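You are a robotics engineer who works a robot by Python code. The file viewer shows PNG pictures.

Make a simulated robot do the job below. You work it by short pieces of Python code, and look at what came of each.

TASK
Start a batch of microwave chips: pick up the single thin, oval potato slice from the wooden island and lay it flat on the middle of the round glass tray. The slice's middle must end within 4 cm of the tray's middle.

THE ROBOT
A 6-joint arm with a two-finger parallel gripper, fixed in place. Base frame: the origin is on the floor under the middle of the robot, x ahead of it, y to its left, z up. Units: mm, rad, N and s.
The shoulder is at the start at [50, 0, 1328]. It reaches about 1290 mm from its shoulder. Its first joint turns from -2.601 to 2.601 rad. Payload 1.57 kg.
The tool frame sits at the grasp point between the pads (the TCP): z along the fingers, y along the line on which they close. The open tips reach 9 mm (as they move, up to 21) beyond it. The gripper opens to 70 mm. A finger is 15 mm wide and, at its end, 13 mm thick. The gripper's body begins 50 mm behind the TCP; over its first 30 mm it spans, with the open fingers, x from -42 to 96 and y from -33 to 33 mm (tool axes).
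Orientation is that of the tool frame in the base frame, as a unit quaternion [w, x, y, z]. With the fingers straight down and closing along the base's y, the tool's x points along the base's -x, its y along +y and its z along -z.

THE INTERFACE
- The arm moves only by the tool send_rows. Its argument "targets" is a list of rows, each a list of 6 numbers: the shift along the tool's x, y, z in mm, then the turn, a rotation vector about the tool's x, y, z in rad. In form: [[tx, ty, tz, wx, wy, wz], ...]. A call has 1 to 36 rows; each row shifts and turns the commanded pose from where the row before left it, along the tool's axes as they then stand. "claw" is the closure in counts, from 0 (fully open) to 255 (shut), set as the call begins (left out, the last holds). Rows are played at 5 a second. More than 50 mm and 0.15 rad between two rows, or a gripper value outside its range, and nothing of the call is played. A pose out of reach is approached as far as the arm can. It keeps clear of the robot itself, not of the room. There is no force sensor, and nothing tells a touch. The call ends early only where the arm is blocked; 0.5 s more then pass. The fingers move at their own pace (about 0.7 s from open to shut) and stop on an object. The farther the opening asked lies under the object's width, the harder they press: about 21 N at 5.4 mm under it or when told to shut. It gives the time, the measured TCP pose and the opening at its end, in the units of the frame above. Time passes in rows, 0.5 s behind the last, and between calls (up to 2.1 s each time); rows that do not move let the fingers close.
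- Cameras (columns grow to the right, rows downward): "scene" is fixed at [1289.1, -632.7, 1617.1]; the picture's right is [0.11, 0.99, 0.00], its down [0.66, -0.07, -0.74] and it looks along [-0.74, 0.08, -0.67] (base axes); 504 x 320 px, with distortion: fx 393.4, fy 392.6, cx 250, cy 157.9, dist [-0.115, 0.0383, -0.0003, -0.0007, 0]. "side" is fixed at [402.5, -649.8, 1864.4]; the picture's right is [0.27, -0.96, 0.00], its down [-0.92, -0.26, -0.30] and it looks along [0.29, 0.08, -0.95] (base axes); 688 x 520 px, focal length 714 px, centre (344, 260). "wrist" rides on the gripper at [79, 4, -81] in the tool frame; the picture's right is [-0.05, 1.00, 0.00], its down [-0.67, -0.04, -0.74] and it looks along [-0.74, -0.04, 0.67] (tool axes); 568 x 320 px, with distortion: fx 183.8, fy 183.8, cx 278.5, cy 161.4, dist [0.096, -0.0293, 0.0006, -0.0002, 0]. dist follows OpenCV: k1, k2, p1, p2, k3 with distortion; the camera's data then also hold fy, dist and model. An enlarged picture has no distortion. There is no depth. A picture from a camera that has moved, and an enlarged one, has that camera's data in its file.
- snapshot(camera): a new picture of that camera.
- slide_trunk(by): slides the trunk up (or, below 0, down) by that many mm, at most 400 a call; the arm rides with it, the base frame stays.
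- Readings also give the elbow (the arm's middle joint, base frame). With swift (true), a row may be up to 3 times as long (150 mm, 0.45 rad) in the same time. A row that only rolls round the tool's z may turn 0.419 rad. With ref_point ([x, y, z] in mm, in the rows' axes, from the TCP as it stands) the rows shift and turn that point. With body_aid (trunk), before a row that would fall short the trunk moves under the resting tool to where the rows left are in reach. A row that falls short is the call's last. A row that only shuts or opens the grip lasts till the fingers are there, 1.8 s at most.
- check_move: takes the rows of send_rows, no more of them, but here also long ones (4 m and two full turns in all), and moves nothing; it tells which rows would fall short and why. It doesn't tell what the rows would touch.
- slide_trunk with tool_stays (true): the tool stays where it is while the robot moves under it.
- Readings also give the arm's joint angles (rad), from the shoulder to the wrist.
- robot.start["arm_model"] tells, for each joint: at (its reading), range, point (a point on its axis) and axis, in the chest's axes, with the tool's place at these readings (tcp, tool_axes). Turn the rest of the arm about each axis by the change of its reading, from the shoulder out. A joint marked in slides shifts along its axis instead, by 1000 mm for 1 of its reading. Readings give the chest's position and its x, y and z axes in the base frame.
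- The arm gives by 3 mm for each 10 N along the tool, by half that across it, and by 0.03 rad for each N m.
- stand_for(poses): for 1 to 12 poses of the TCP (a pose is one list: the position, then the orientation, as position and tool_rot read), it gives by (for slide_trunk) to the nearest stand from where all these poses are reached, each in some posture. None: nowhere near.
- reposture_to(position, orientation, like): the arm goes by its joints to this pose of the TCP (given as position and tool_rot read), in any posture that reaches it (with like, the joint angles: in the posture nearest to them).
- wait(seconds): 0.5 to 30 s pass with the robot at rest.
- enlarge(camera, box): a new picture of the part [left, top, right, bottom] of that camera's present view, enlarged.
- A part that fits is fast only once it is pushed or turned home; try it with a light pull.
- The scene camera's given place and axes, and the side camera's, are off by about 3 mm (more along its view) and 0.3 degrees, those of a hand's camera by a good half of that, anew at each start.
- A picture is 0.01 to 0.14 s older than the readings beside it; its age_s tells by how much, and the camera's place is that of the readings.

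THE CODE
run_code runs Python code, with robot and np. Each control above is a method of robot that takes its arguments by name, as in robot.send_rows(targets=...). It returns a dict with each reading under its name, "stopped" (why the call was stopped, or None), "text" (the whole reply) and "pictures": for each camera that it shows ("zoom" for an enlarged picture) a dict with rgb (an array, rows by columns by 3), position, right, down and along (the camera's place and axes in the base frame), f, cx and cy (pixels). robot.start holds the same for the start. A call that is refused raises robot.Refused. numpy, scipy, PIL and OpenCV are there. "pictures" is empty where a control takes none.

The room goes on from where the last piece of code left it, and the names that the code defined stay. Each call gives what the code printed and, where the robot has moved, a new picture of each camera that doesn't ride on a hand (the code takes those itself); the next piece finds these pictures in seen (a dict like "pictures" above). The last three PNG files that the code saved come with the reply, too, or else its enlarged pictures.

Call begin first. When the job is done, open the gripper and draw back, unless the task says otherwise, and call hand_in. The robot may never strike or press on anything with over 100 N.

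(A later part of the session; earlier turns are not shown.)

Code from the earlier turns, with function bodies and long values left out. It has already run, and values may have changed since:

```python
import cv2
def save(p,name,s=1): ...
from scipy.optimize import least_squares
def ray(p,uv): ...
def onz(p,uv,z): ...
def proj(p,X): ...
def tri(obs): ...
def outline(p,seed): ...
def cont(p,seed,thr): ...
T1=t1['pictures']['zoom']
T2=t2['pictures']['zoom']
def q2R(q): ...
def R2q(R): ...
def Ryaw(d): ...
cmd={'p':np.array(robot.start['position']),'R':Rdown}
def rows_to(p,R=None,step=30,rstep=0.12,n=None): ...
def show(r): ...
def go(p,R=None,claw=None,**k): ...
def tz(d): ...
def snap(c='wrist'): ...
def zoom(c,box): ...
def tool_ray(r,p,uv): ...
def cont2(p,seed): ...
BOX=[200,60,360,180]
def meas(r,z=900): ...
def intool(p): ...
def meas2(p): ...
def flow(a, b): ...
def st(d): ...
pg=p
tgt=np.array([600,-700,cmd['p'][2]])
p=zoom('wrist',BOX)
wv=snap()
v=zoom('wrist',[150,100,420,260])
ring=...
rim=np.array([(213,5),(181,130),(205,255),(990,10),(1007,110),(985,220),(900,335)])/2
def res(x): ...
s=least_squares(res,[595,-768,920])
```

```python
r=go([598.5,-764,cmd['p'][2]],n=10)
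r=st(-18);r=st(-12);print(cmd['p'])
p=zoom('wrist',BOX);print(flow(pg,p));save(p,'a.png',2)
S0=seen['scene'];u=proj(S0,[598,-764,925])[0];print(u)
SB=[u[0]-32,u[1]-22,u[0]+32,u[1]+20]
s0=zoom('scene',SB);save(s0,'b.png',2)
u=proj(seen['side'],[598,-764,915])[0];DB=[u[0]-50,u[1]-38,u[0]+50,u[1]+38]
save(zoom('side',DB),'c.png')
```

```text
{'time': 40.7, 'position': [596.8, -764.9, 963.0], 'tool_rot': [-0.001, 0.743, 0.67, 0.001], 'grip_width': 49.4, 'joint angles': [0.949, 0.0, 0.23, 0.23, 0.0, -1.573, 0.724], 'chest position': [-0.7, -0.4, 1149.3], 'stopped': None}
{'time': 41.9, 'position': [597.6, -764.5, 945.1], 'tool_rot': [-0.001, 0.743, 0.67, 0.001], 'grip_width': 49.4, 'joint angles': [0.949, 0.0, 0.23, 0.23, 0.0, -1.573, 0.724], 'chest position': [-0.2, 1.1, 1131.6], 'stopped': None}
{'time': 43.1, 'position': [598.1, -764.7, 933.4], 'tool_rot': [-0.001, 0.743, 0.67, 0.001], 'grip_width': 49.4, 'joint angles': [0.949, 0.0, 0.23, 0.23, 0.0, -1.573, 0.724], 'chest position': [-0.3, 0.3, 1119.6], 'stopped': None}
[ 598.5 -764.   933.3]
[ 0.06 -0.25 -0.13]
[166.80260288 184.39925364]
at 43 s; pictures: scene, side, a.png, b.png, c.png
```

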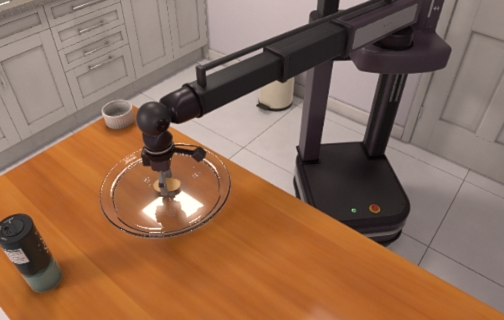

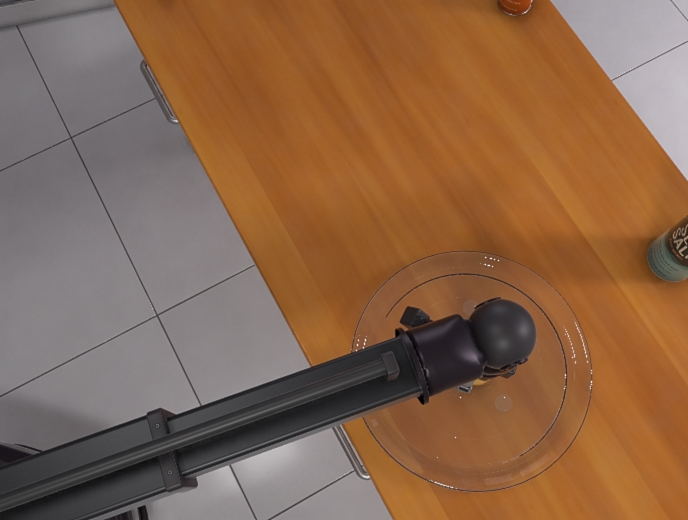

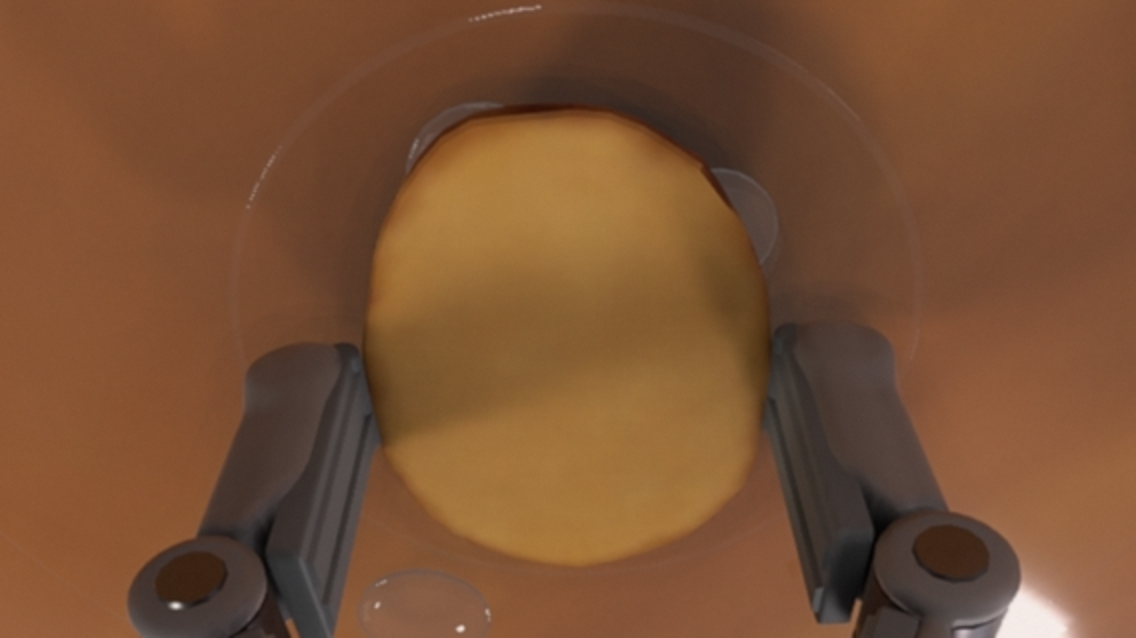

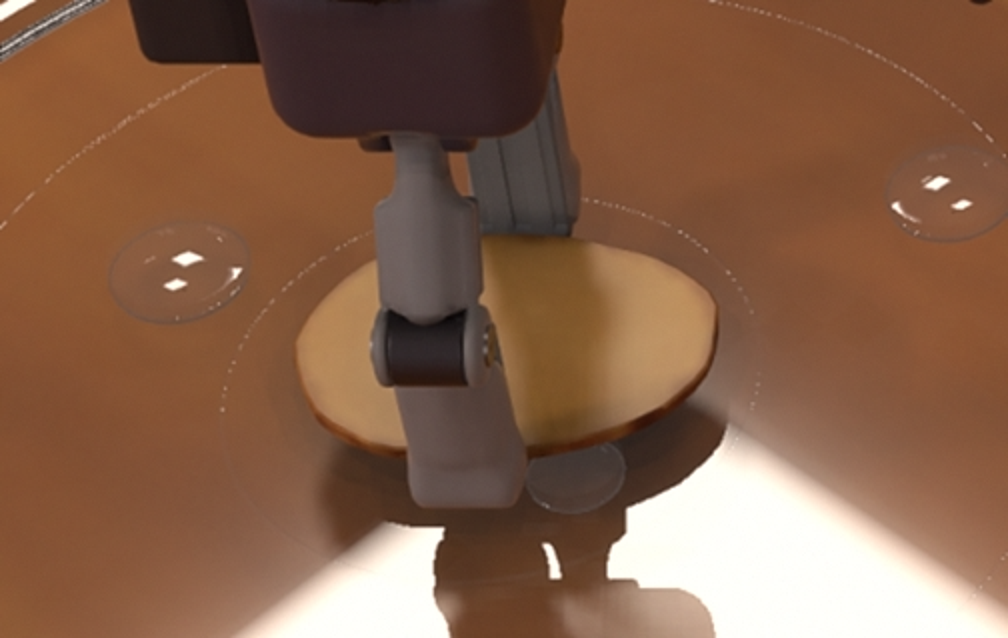

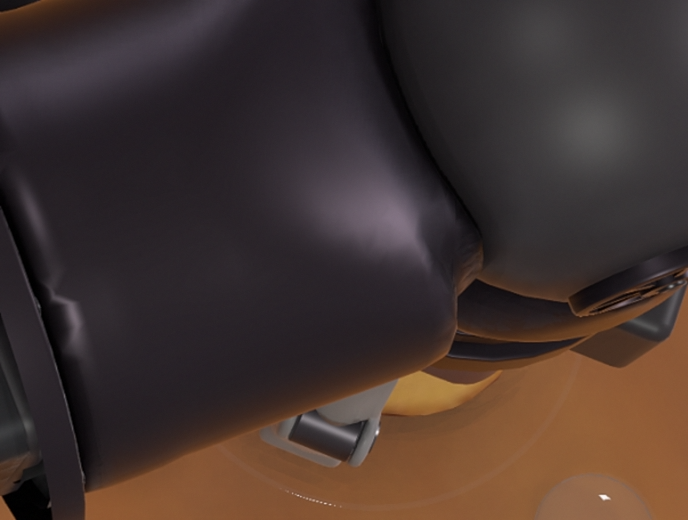

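```python
def gray(p):return cv2.cvtColor(np.asarray(p['rgb']).astype(np.uint8),cv2.COLOR_RGB2GRAY).astype(np.float32)
def track(a,b,box):
    x0,y0,x1,y1=box;T=gray(a)[y0:y1,x0:x1];m=cv2.matchTemplate(gray(b),T,cv2.TM_CCOEFF_NORMED)
    y,x=np.unravel_index(m.argmax(),m.shape)
    def sub(l,c,r):return 0.5*(l-r)/(l-2*c+r)
    return np.array([x+sub(*m[y,x-1:x+2])-x0,y+sub(*m[y-1:y+2,x])-y0])
k=np.diff(proj(s0,[[630,-767,940],[630,-767,939]]),axis=0)[0];print(k)
KB=(182,140,250,198);BB=(130,30,275,78)
last=0
for d in(-3,-2,-1.5,-1.5,-1.5):
    r=st(d);s=zoom('scene',SB);t=track(s0,s,KB)[1]/k[1];tb=track(s0,s,BB)[1]/k[1]
    p=zoom('wrist',BOX);fl=flow(pg,p)
    print(cmd['p'][2],round(t,2),round(tb,2),fl)
    if t-last<-d*0.5 or abs(fl[2])>0.7 or r['grip_width']>49.8: break
    last=t
save(p,'a.png',2);save(s,'b.png',2)
```

```text
[0.46507725 2.18361807]
{'time': 44.2, 'position': [596.4, -764.9, 930.3], 'tool_rot': [-0.001, 0.743, 0.67, 0.001], 'grip_width': 49.4, 'joint angles': [0.949, 0.0, 0.23, 0.23, 0.0, -1.573, 0.724], 'chest position': [0.3, 0.4, 1117.0], 'stopped': None}
930.3 3.17 3.31 [ 0.13 -0.26 -0.24]
{'time': 45.3, 'position': [596.9, -766.1, 928.8], 'tool_rot': [-0.001, 0.743, 0.67, 0.001], 'grip_width': 49.4, 'joint angles': [0.949, 0.0, 0.23, 0.23, 0.0, -1.573, 0.724], 'chest position': [-0.8, 0.4, 1114.7], 'stopped': None}
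928.3 5.26 5.53 [ 0.22 -0.28 -0.38]
{'time': 46.4, 'position': [597.2, -765.6, 927.6], 'tool_rot': [-0.001, 0.743, 0.67, 0.001], 'grip_width': 49.4, 'joint angles': [0.949, 0.0, 0.23, 0.23, 0.0, -1.573, 0.724], 'chest position': [-0.4, 0.2, 1113.7], 'stopped': None}
926.8 6.38 6.7 [ 0.18 -0.26 -0.33]
{'time': 47.4, 'position': [597.0, -765.5, 927.2], 'tool_rot': [0.0, 0.743, 0.67, 0.0], 'grip_width': 49.4, 'joint angles': [0.949, 0.0, 0.23, 0.23, 0.0, -1.571, 0.723], 'chest position': [0.5, 1.2, 1113.5], 'stopped': None}
925.3 6.49 6.82 [ 0.22 -0.21 -0.49]
at 47 s; pictures: scene, side, a.png, b.png
```

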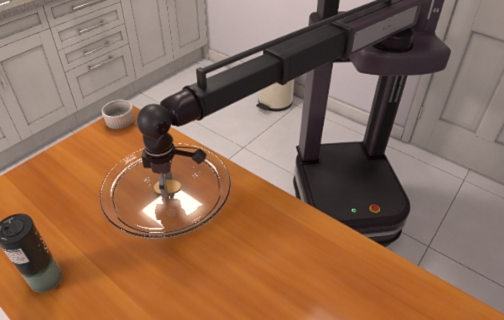

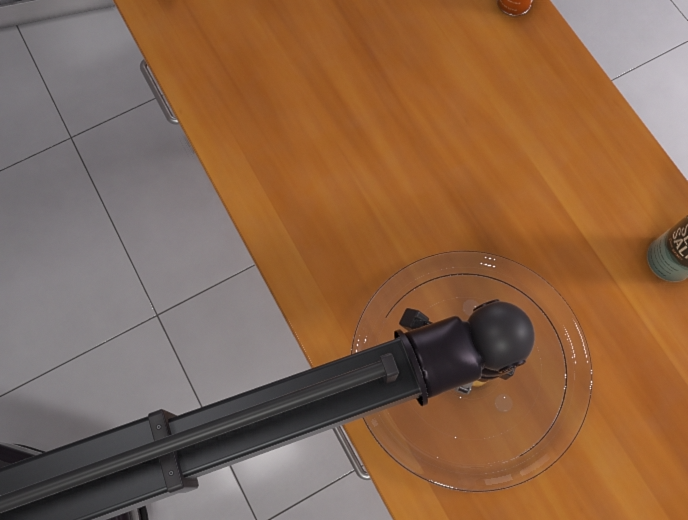

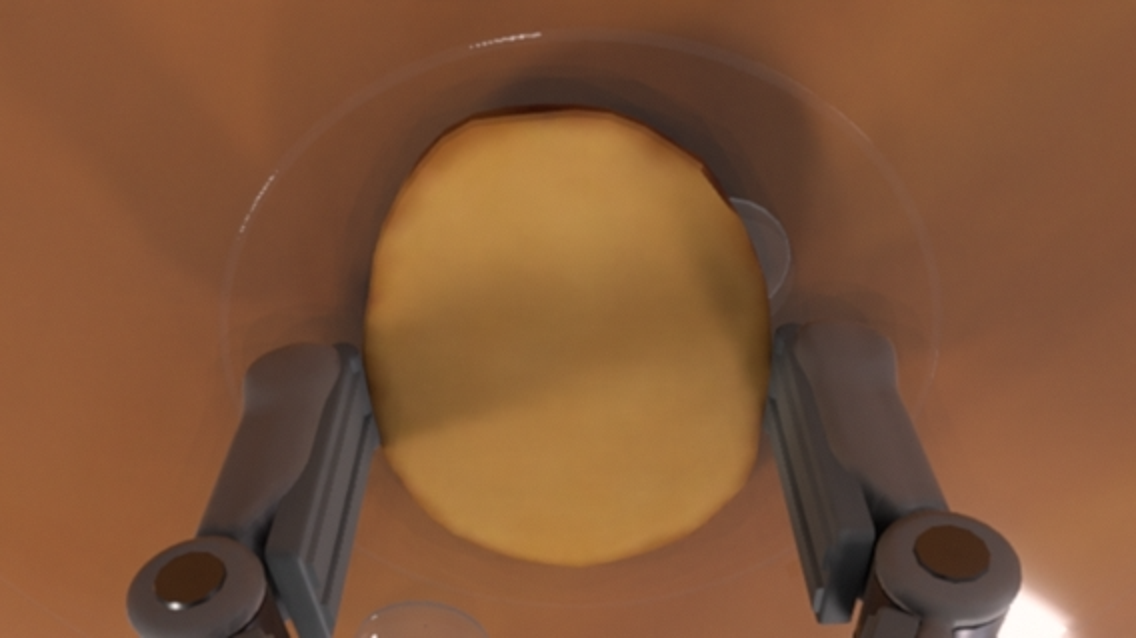

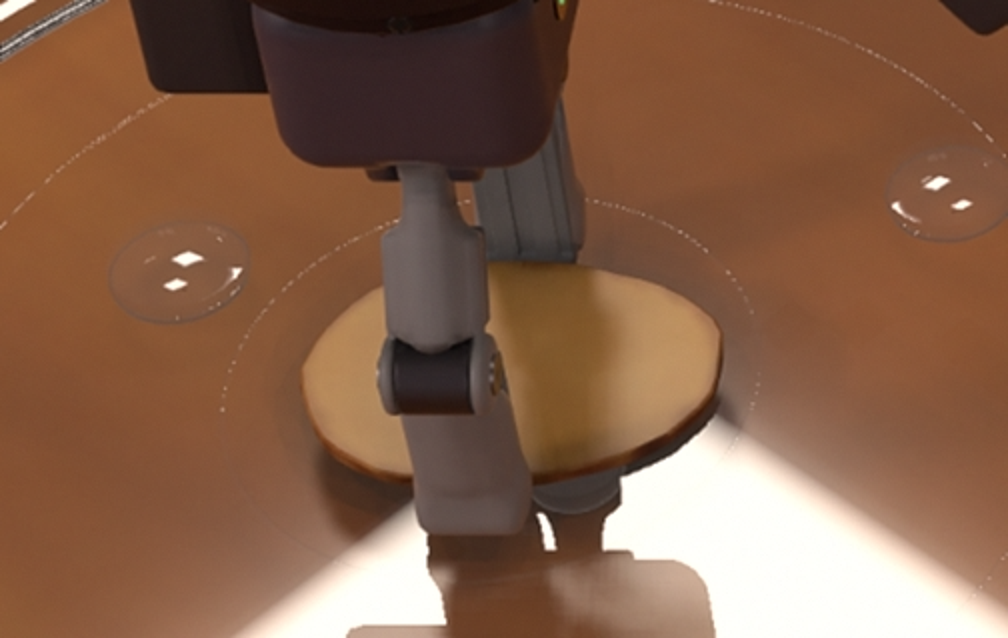

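```python
r=robot.send_rows(targets=[[0]*6]*4,claw=55);show(r)
r=robot.send_rows(targets=[[0]*6]*4,claw=15);show(r)
p=zoom('wrist',BOX);print(flow(pg,p));save(p,'a.png',2)
r=st(10);r=st(50)
save(zoom('scene',SB),'b.png',2);wv=snap();save(wv,'c.png',2)
```

```text
{'time': 48.8, 'position': [596.6, -765.0, 926.0], 'tool_rot': [0.0, 0.743, 0.67, 0.0], 'grip_width': 55.4, 'joint angles': [0.949, 0.0, 0.23, 0.23, 0.0, -1.571, 0.723], 'chest position': [-0.6, 0.1, 1112.3], 'stopped': None}
{'time': 50.0, 'position': [598.6, -765.0, 927.7], 'tool_rot': [0.0, 0.743, 0.67, 0.0], 'grip_width': 65.7, 'joint angles': [0.949, 0.0, 0.23, 0.23, 0.0, -1.571, 0.724], 'chest position': [-0.6, 0.2, 1112.3], 'stopped': None}
[ 0.5  -0.99 -1.66]
{'time': 51.4, 'position': [597.1, -764.5, 936.7], 'tool_rot': [0.0, 0.743, 0.67, 0.0], 'grip_width': 65.7, 'joint angles': [0.949, 0.0, 0.23, 0.23, 0.0, -1.571, 0.724], 'chest position': [0.5, 0.1, 1122.3], 'stopped': None}
{'time': 53.0, 'position': [598.0, -764.9, 986.1], 'tool_rot': [0.0, 0.743, 0.67, 0.0], 'grip_width': 65.7, 'joint angles': [0.949, 0.0, 0.23, 0.23, 0.0, -1.571, 0.724], 'chest position': [0.1, -0.8, 1172.2], 'stopped': None}
at 53 s; pictures: scene, side, a.png, b.png, c.png
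```

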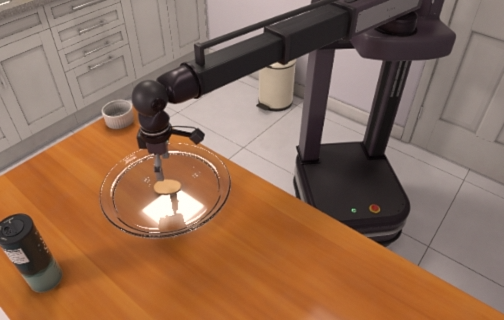

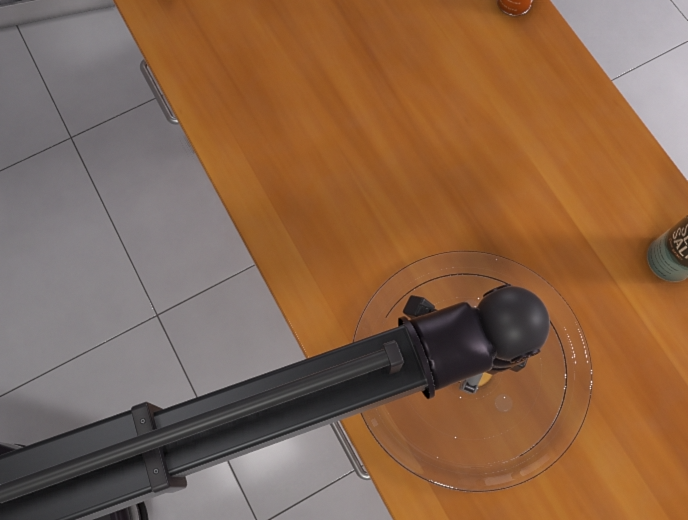

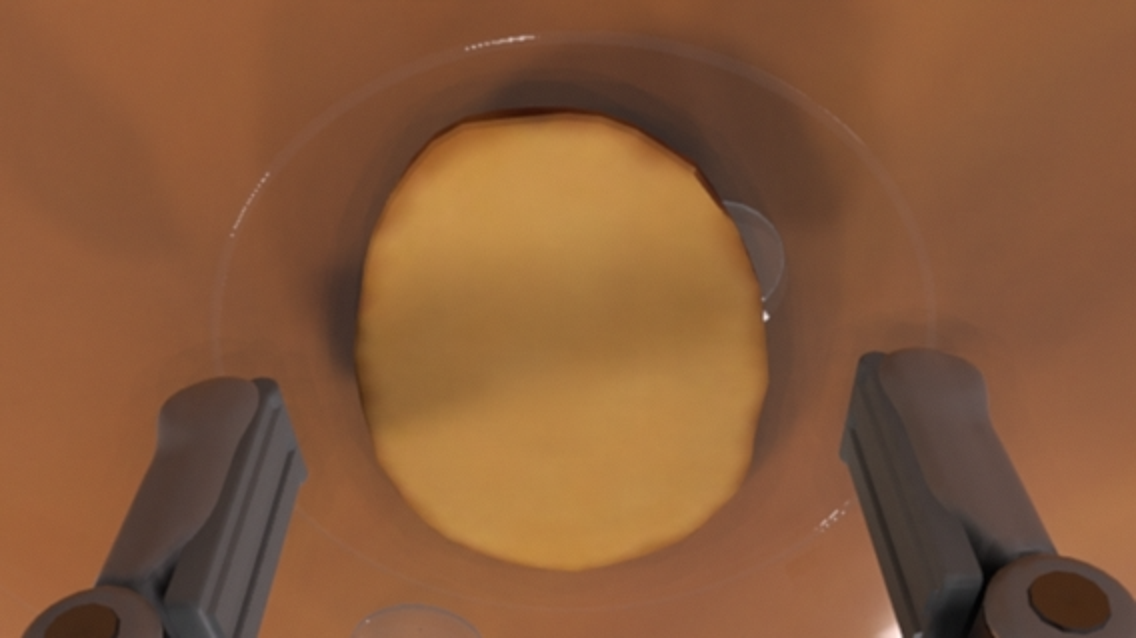

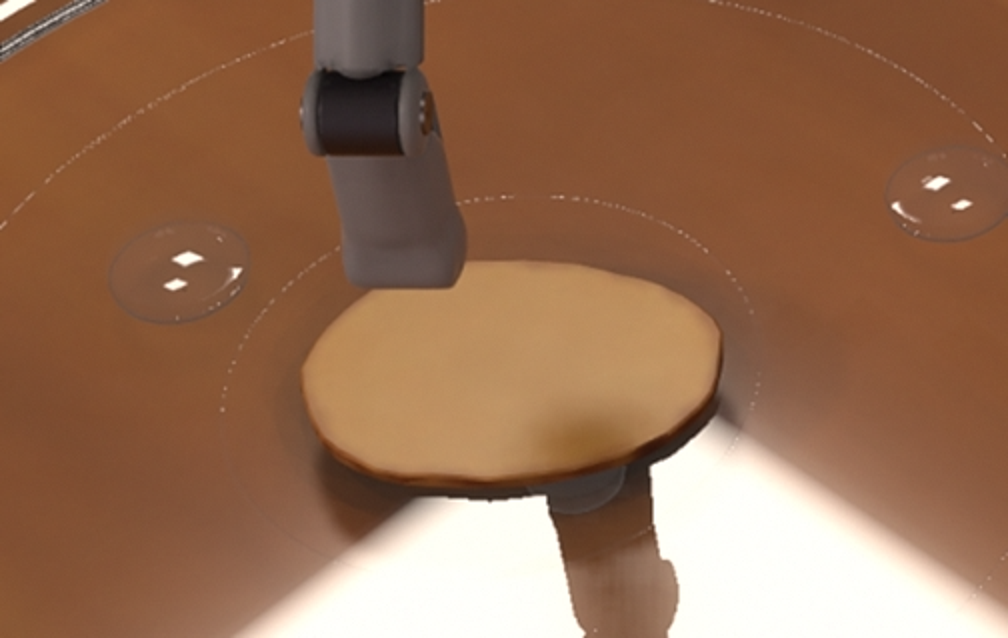

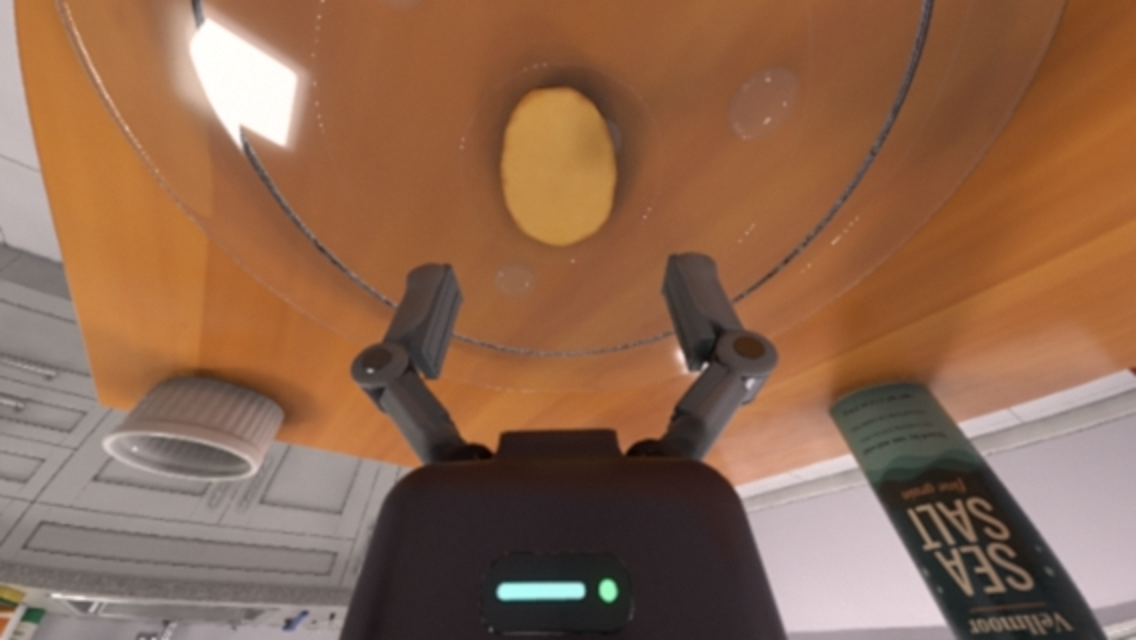

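```python
r=st(155)
r=go([712,-300,cmd['p'][2]],claw=0,n=22)
r=robot.wait(seconds=2)
a=zoom('side',[335,240,610,500]);b=zoom('scene',[85,130,245,245])
save(a,'a.png',2);save(b,'b.png',2)
u=proj(seen['side'],[598,-764,912])[0];z=zoom('side',[u[0]-40,u[1]-30,u[0]+40,u[1]+30])
c=cont(z,(344,260),0.69);e=cv2.fitEllipse(onz(z,c,910)[:,:2].astype(np.float32));print(e)
rim=np.array([(660,44),(202,495),(1166,545),(705,1007),(300,213),(1000,183),(262,733),(985,915),(513,962),(1090,297)])/2
s=least_squares(lambda x:np.linalg.norm(onz(a,rim,921)[:,:2]-x[:2],axis=1)-x[2],[595,-768,160]);print(s.x,np.linalg.norm(s.x[:2]-e[0]))
```

```text
{'time': 55.9, 'position': [596.8, -766.0, 1139.7], 'tool_rot': [0.0, 0.743, 0.67, 0.0], 'grip_width': 65.7, 'joint angles': [0.949, 0.0, 0.23, 0.23, 0.0, -1.571, 0.723], 'chest position': [0.5, 0.5, 1325.8], 'stopped': None}
{'time': 60.8, 'position': [711.5, -301.7, 1140.5], 'tool_rot': [0.0, 0.743, 0.67, 0.0], 'grip_width': 69.9, 'joint angles': [0.428, 0.0, 0.124, 0.124, 0.0, -1.571, 1.246], 'chest position': [-1.2, 0.7, 1328.2], 'stopped': None}
((595.4080200195312, -767.3206787109375), (48.2788200378418, 66.99149322509766), 173.90536499023438)
[ 595.14226583 -769.36569603  158.72735994] 2.0622126776754555
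at 63 s; pictures: scene, side, a.png, b.png
```

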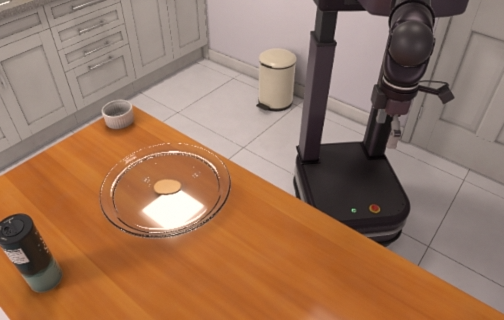

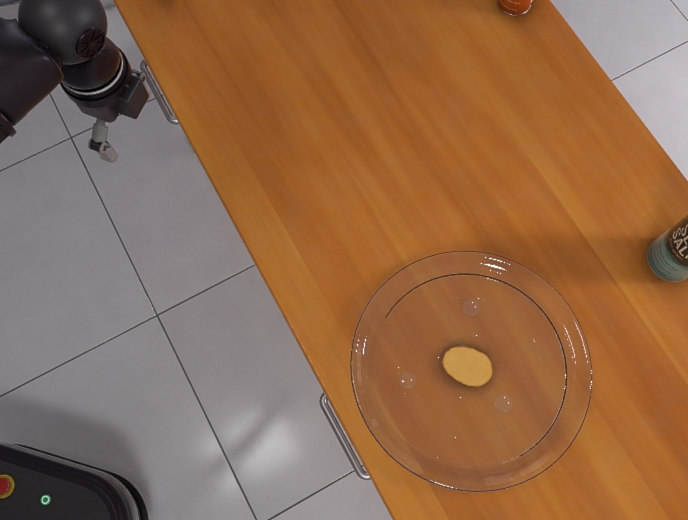

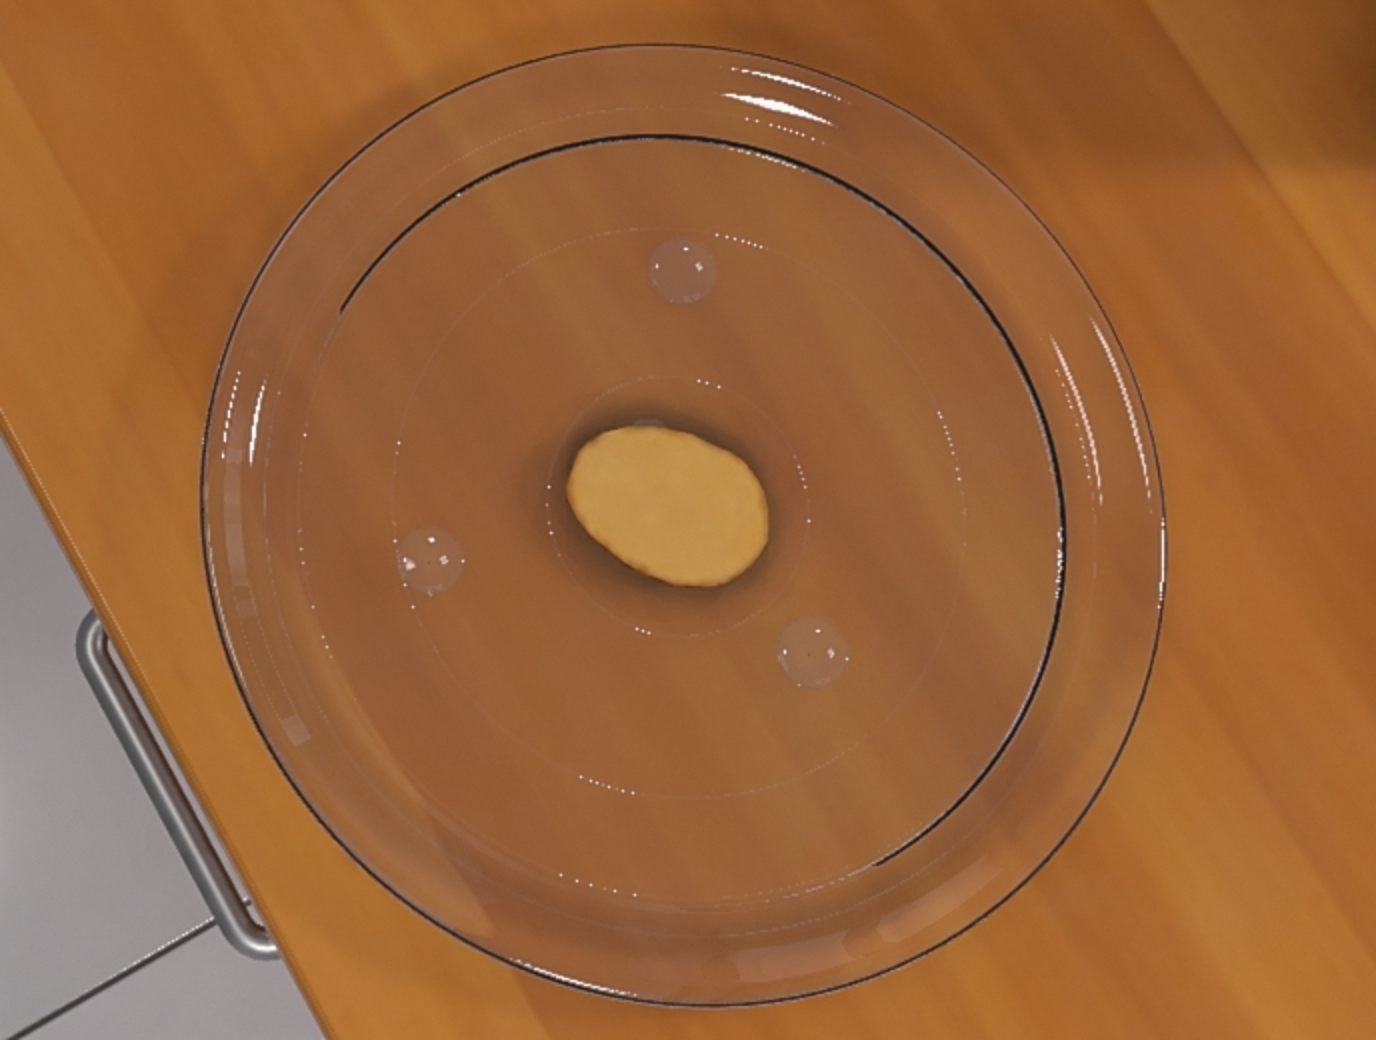

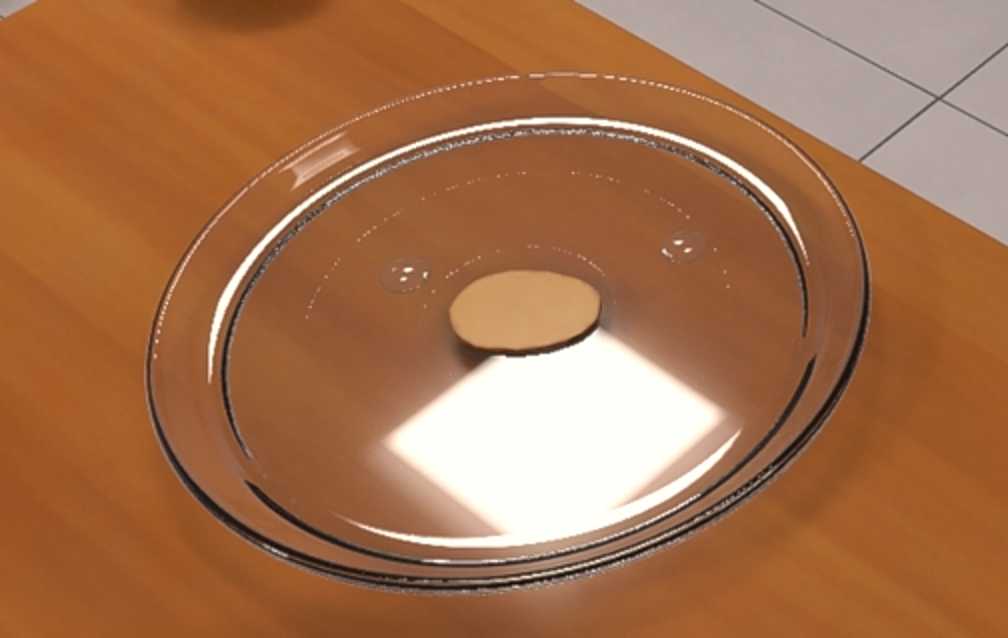

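Request:
hand_in()

```text
Handed in.
```

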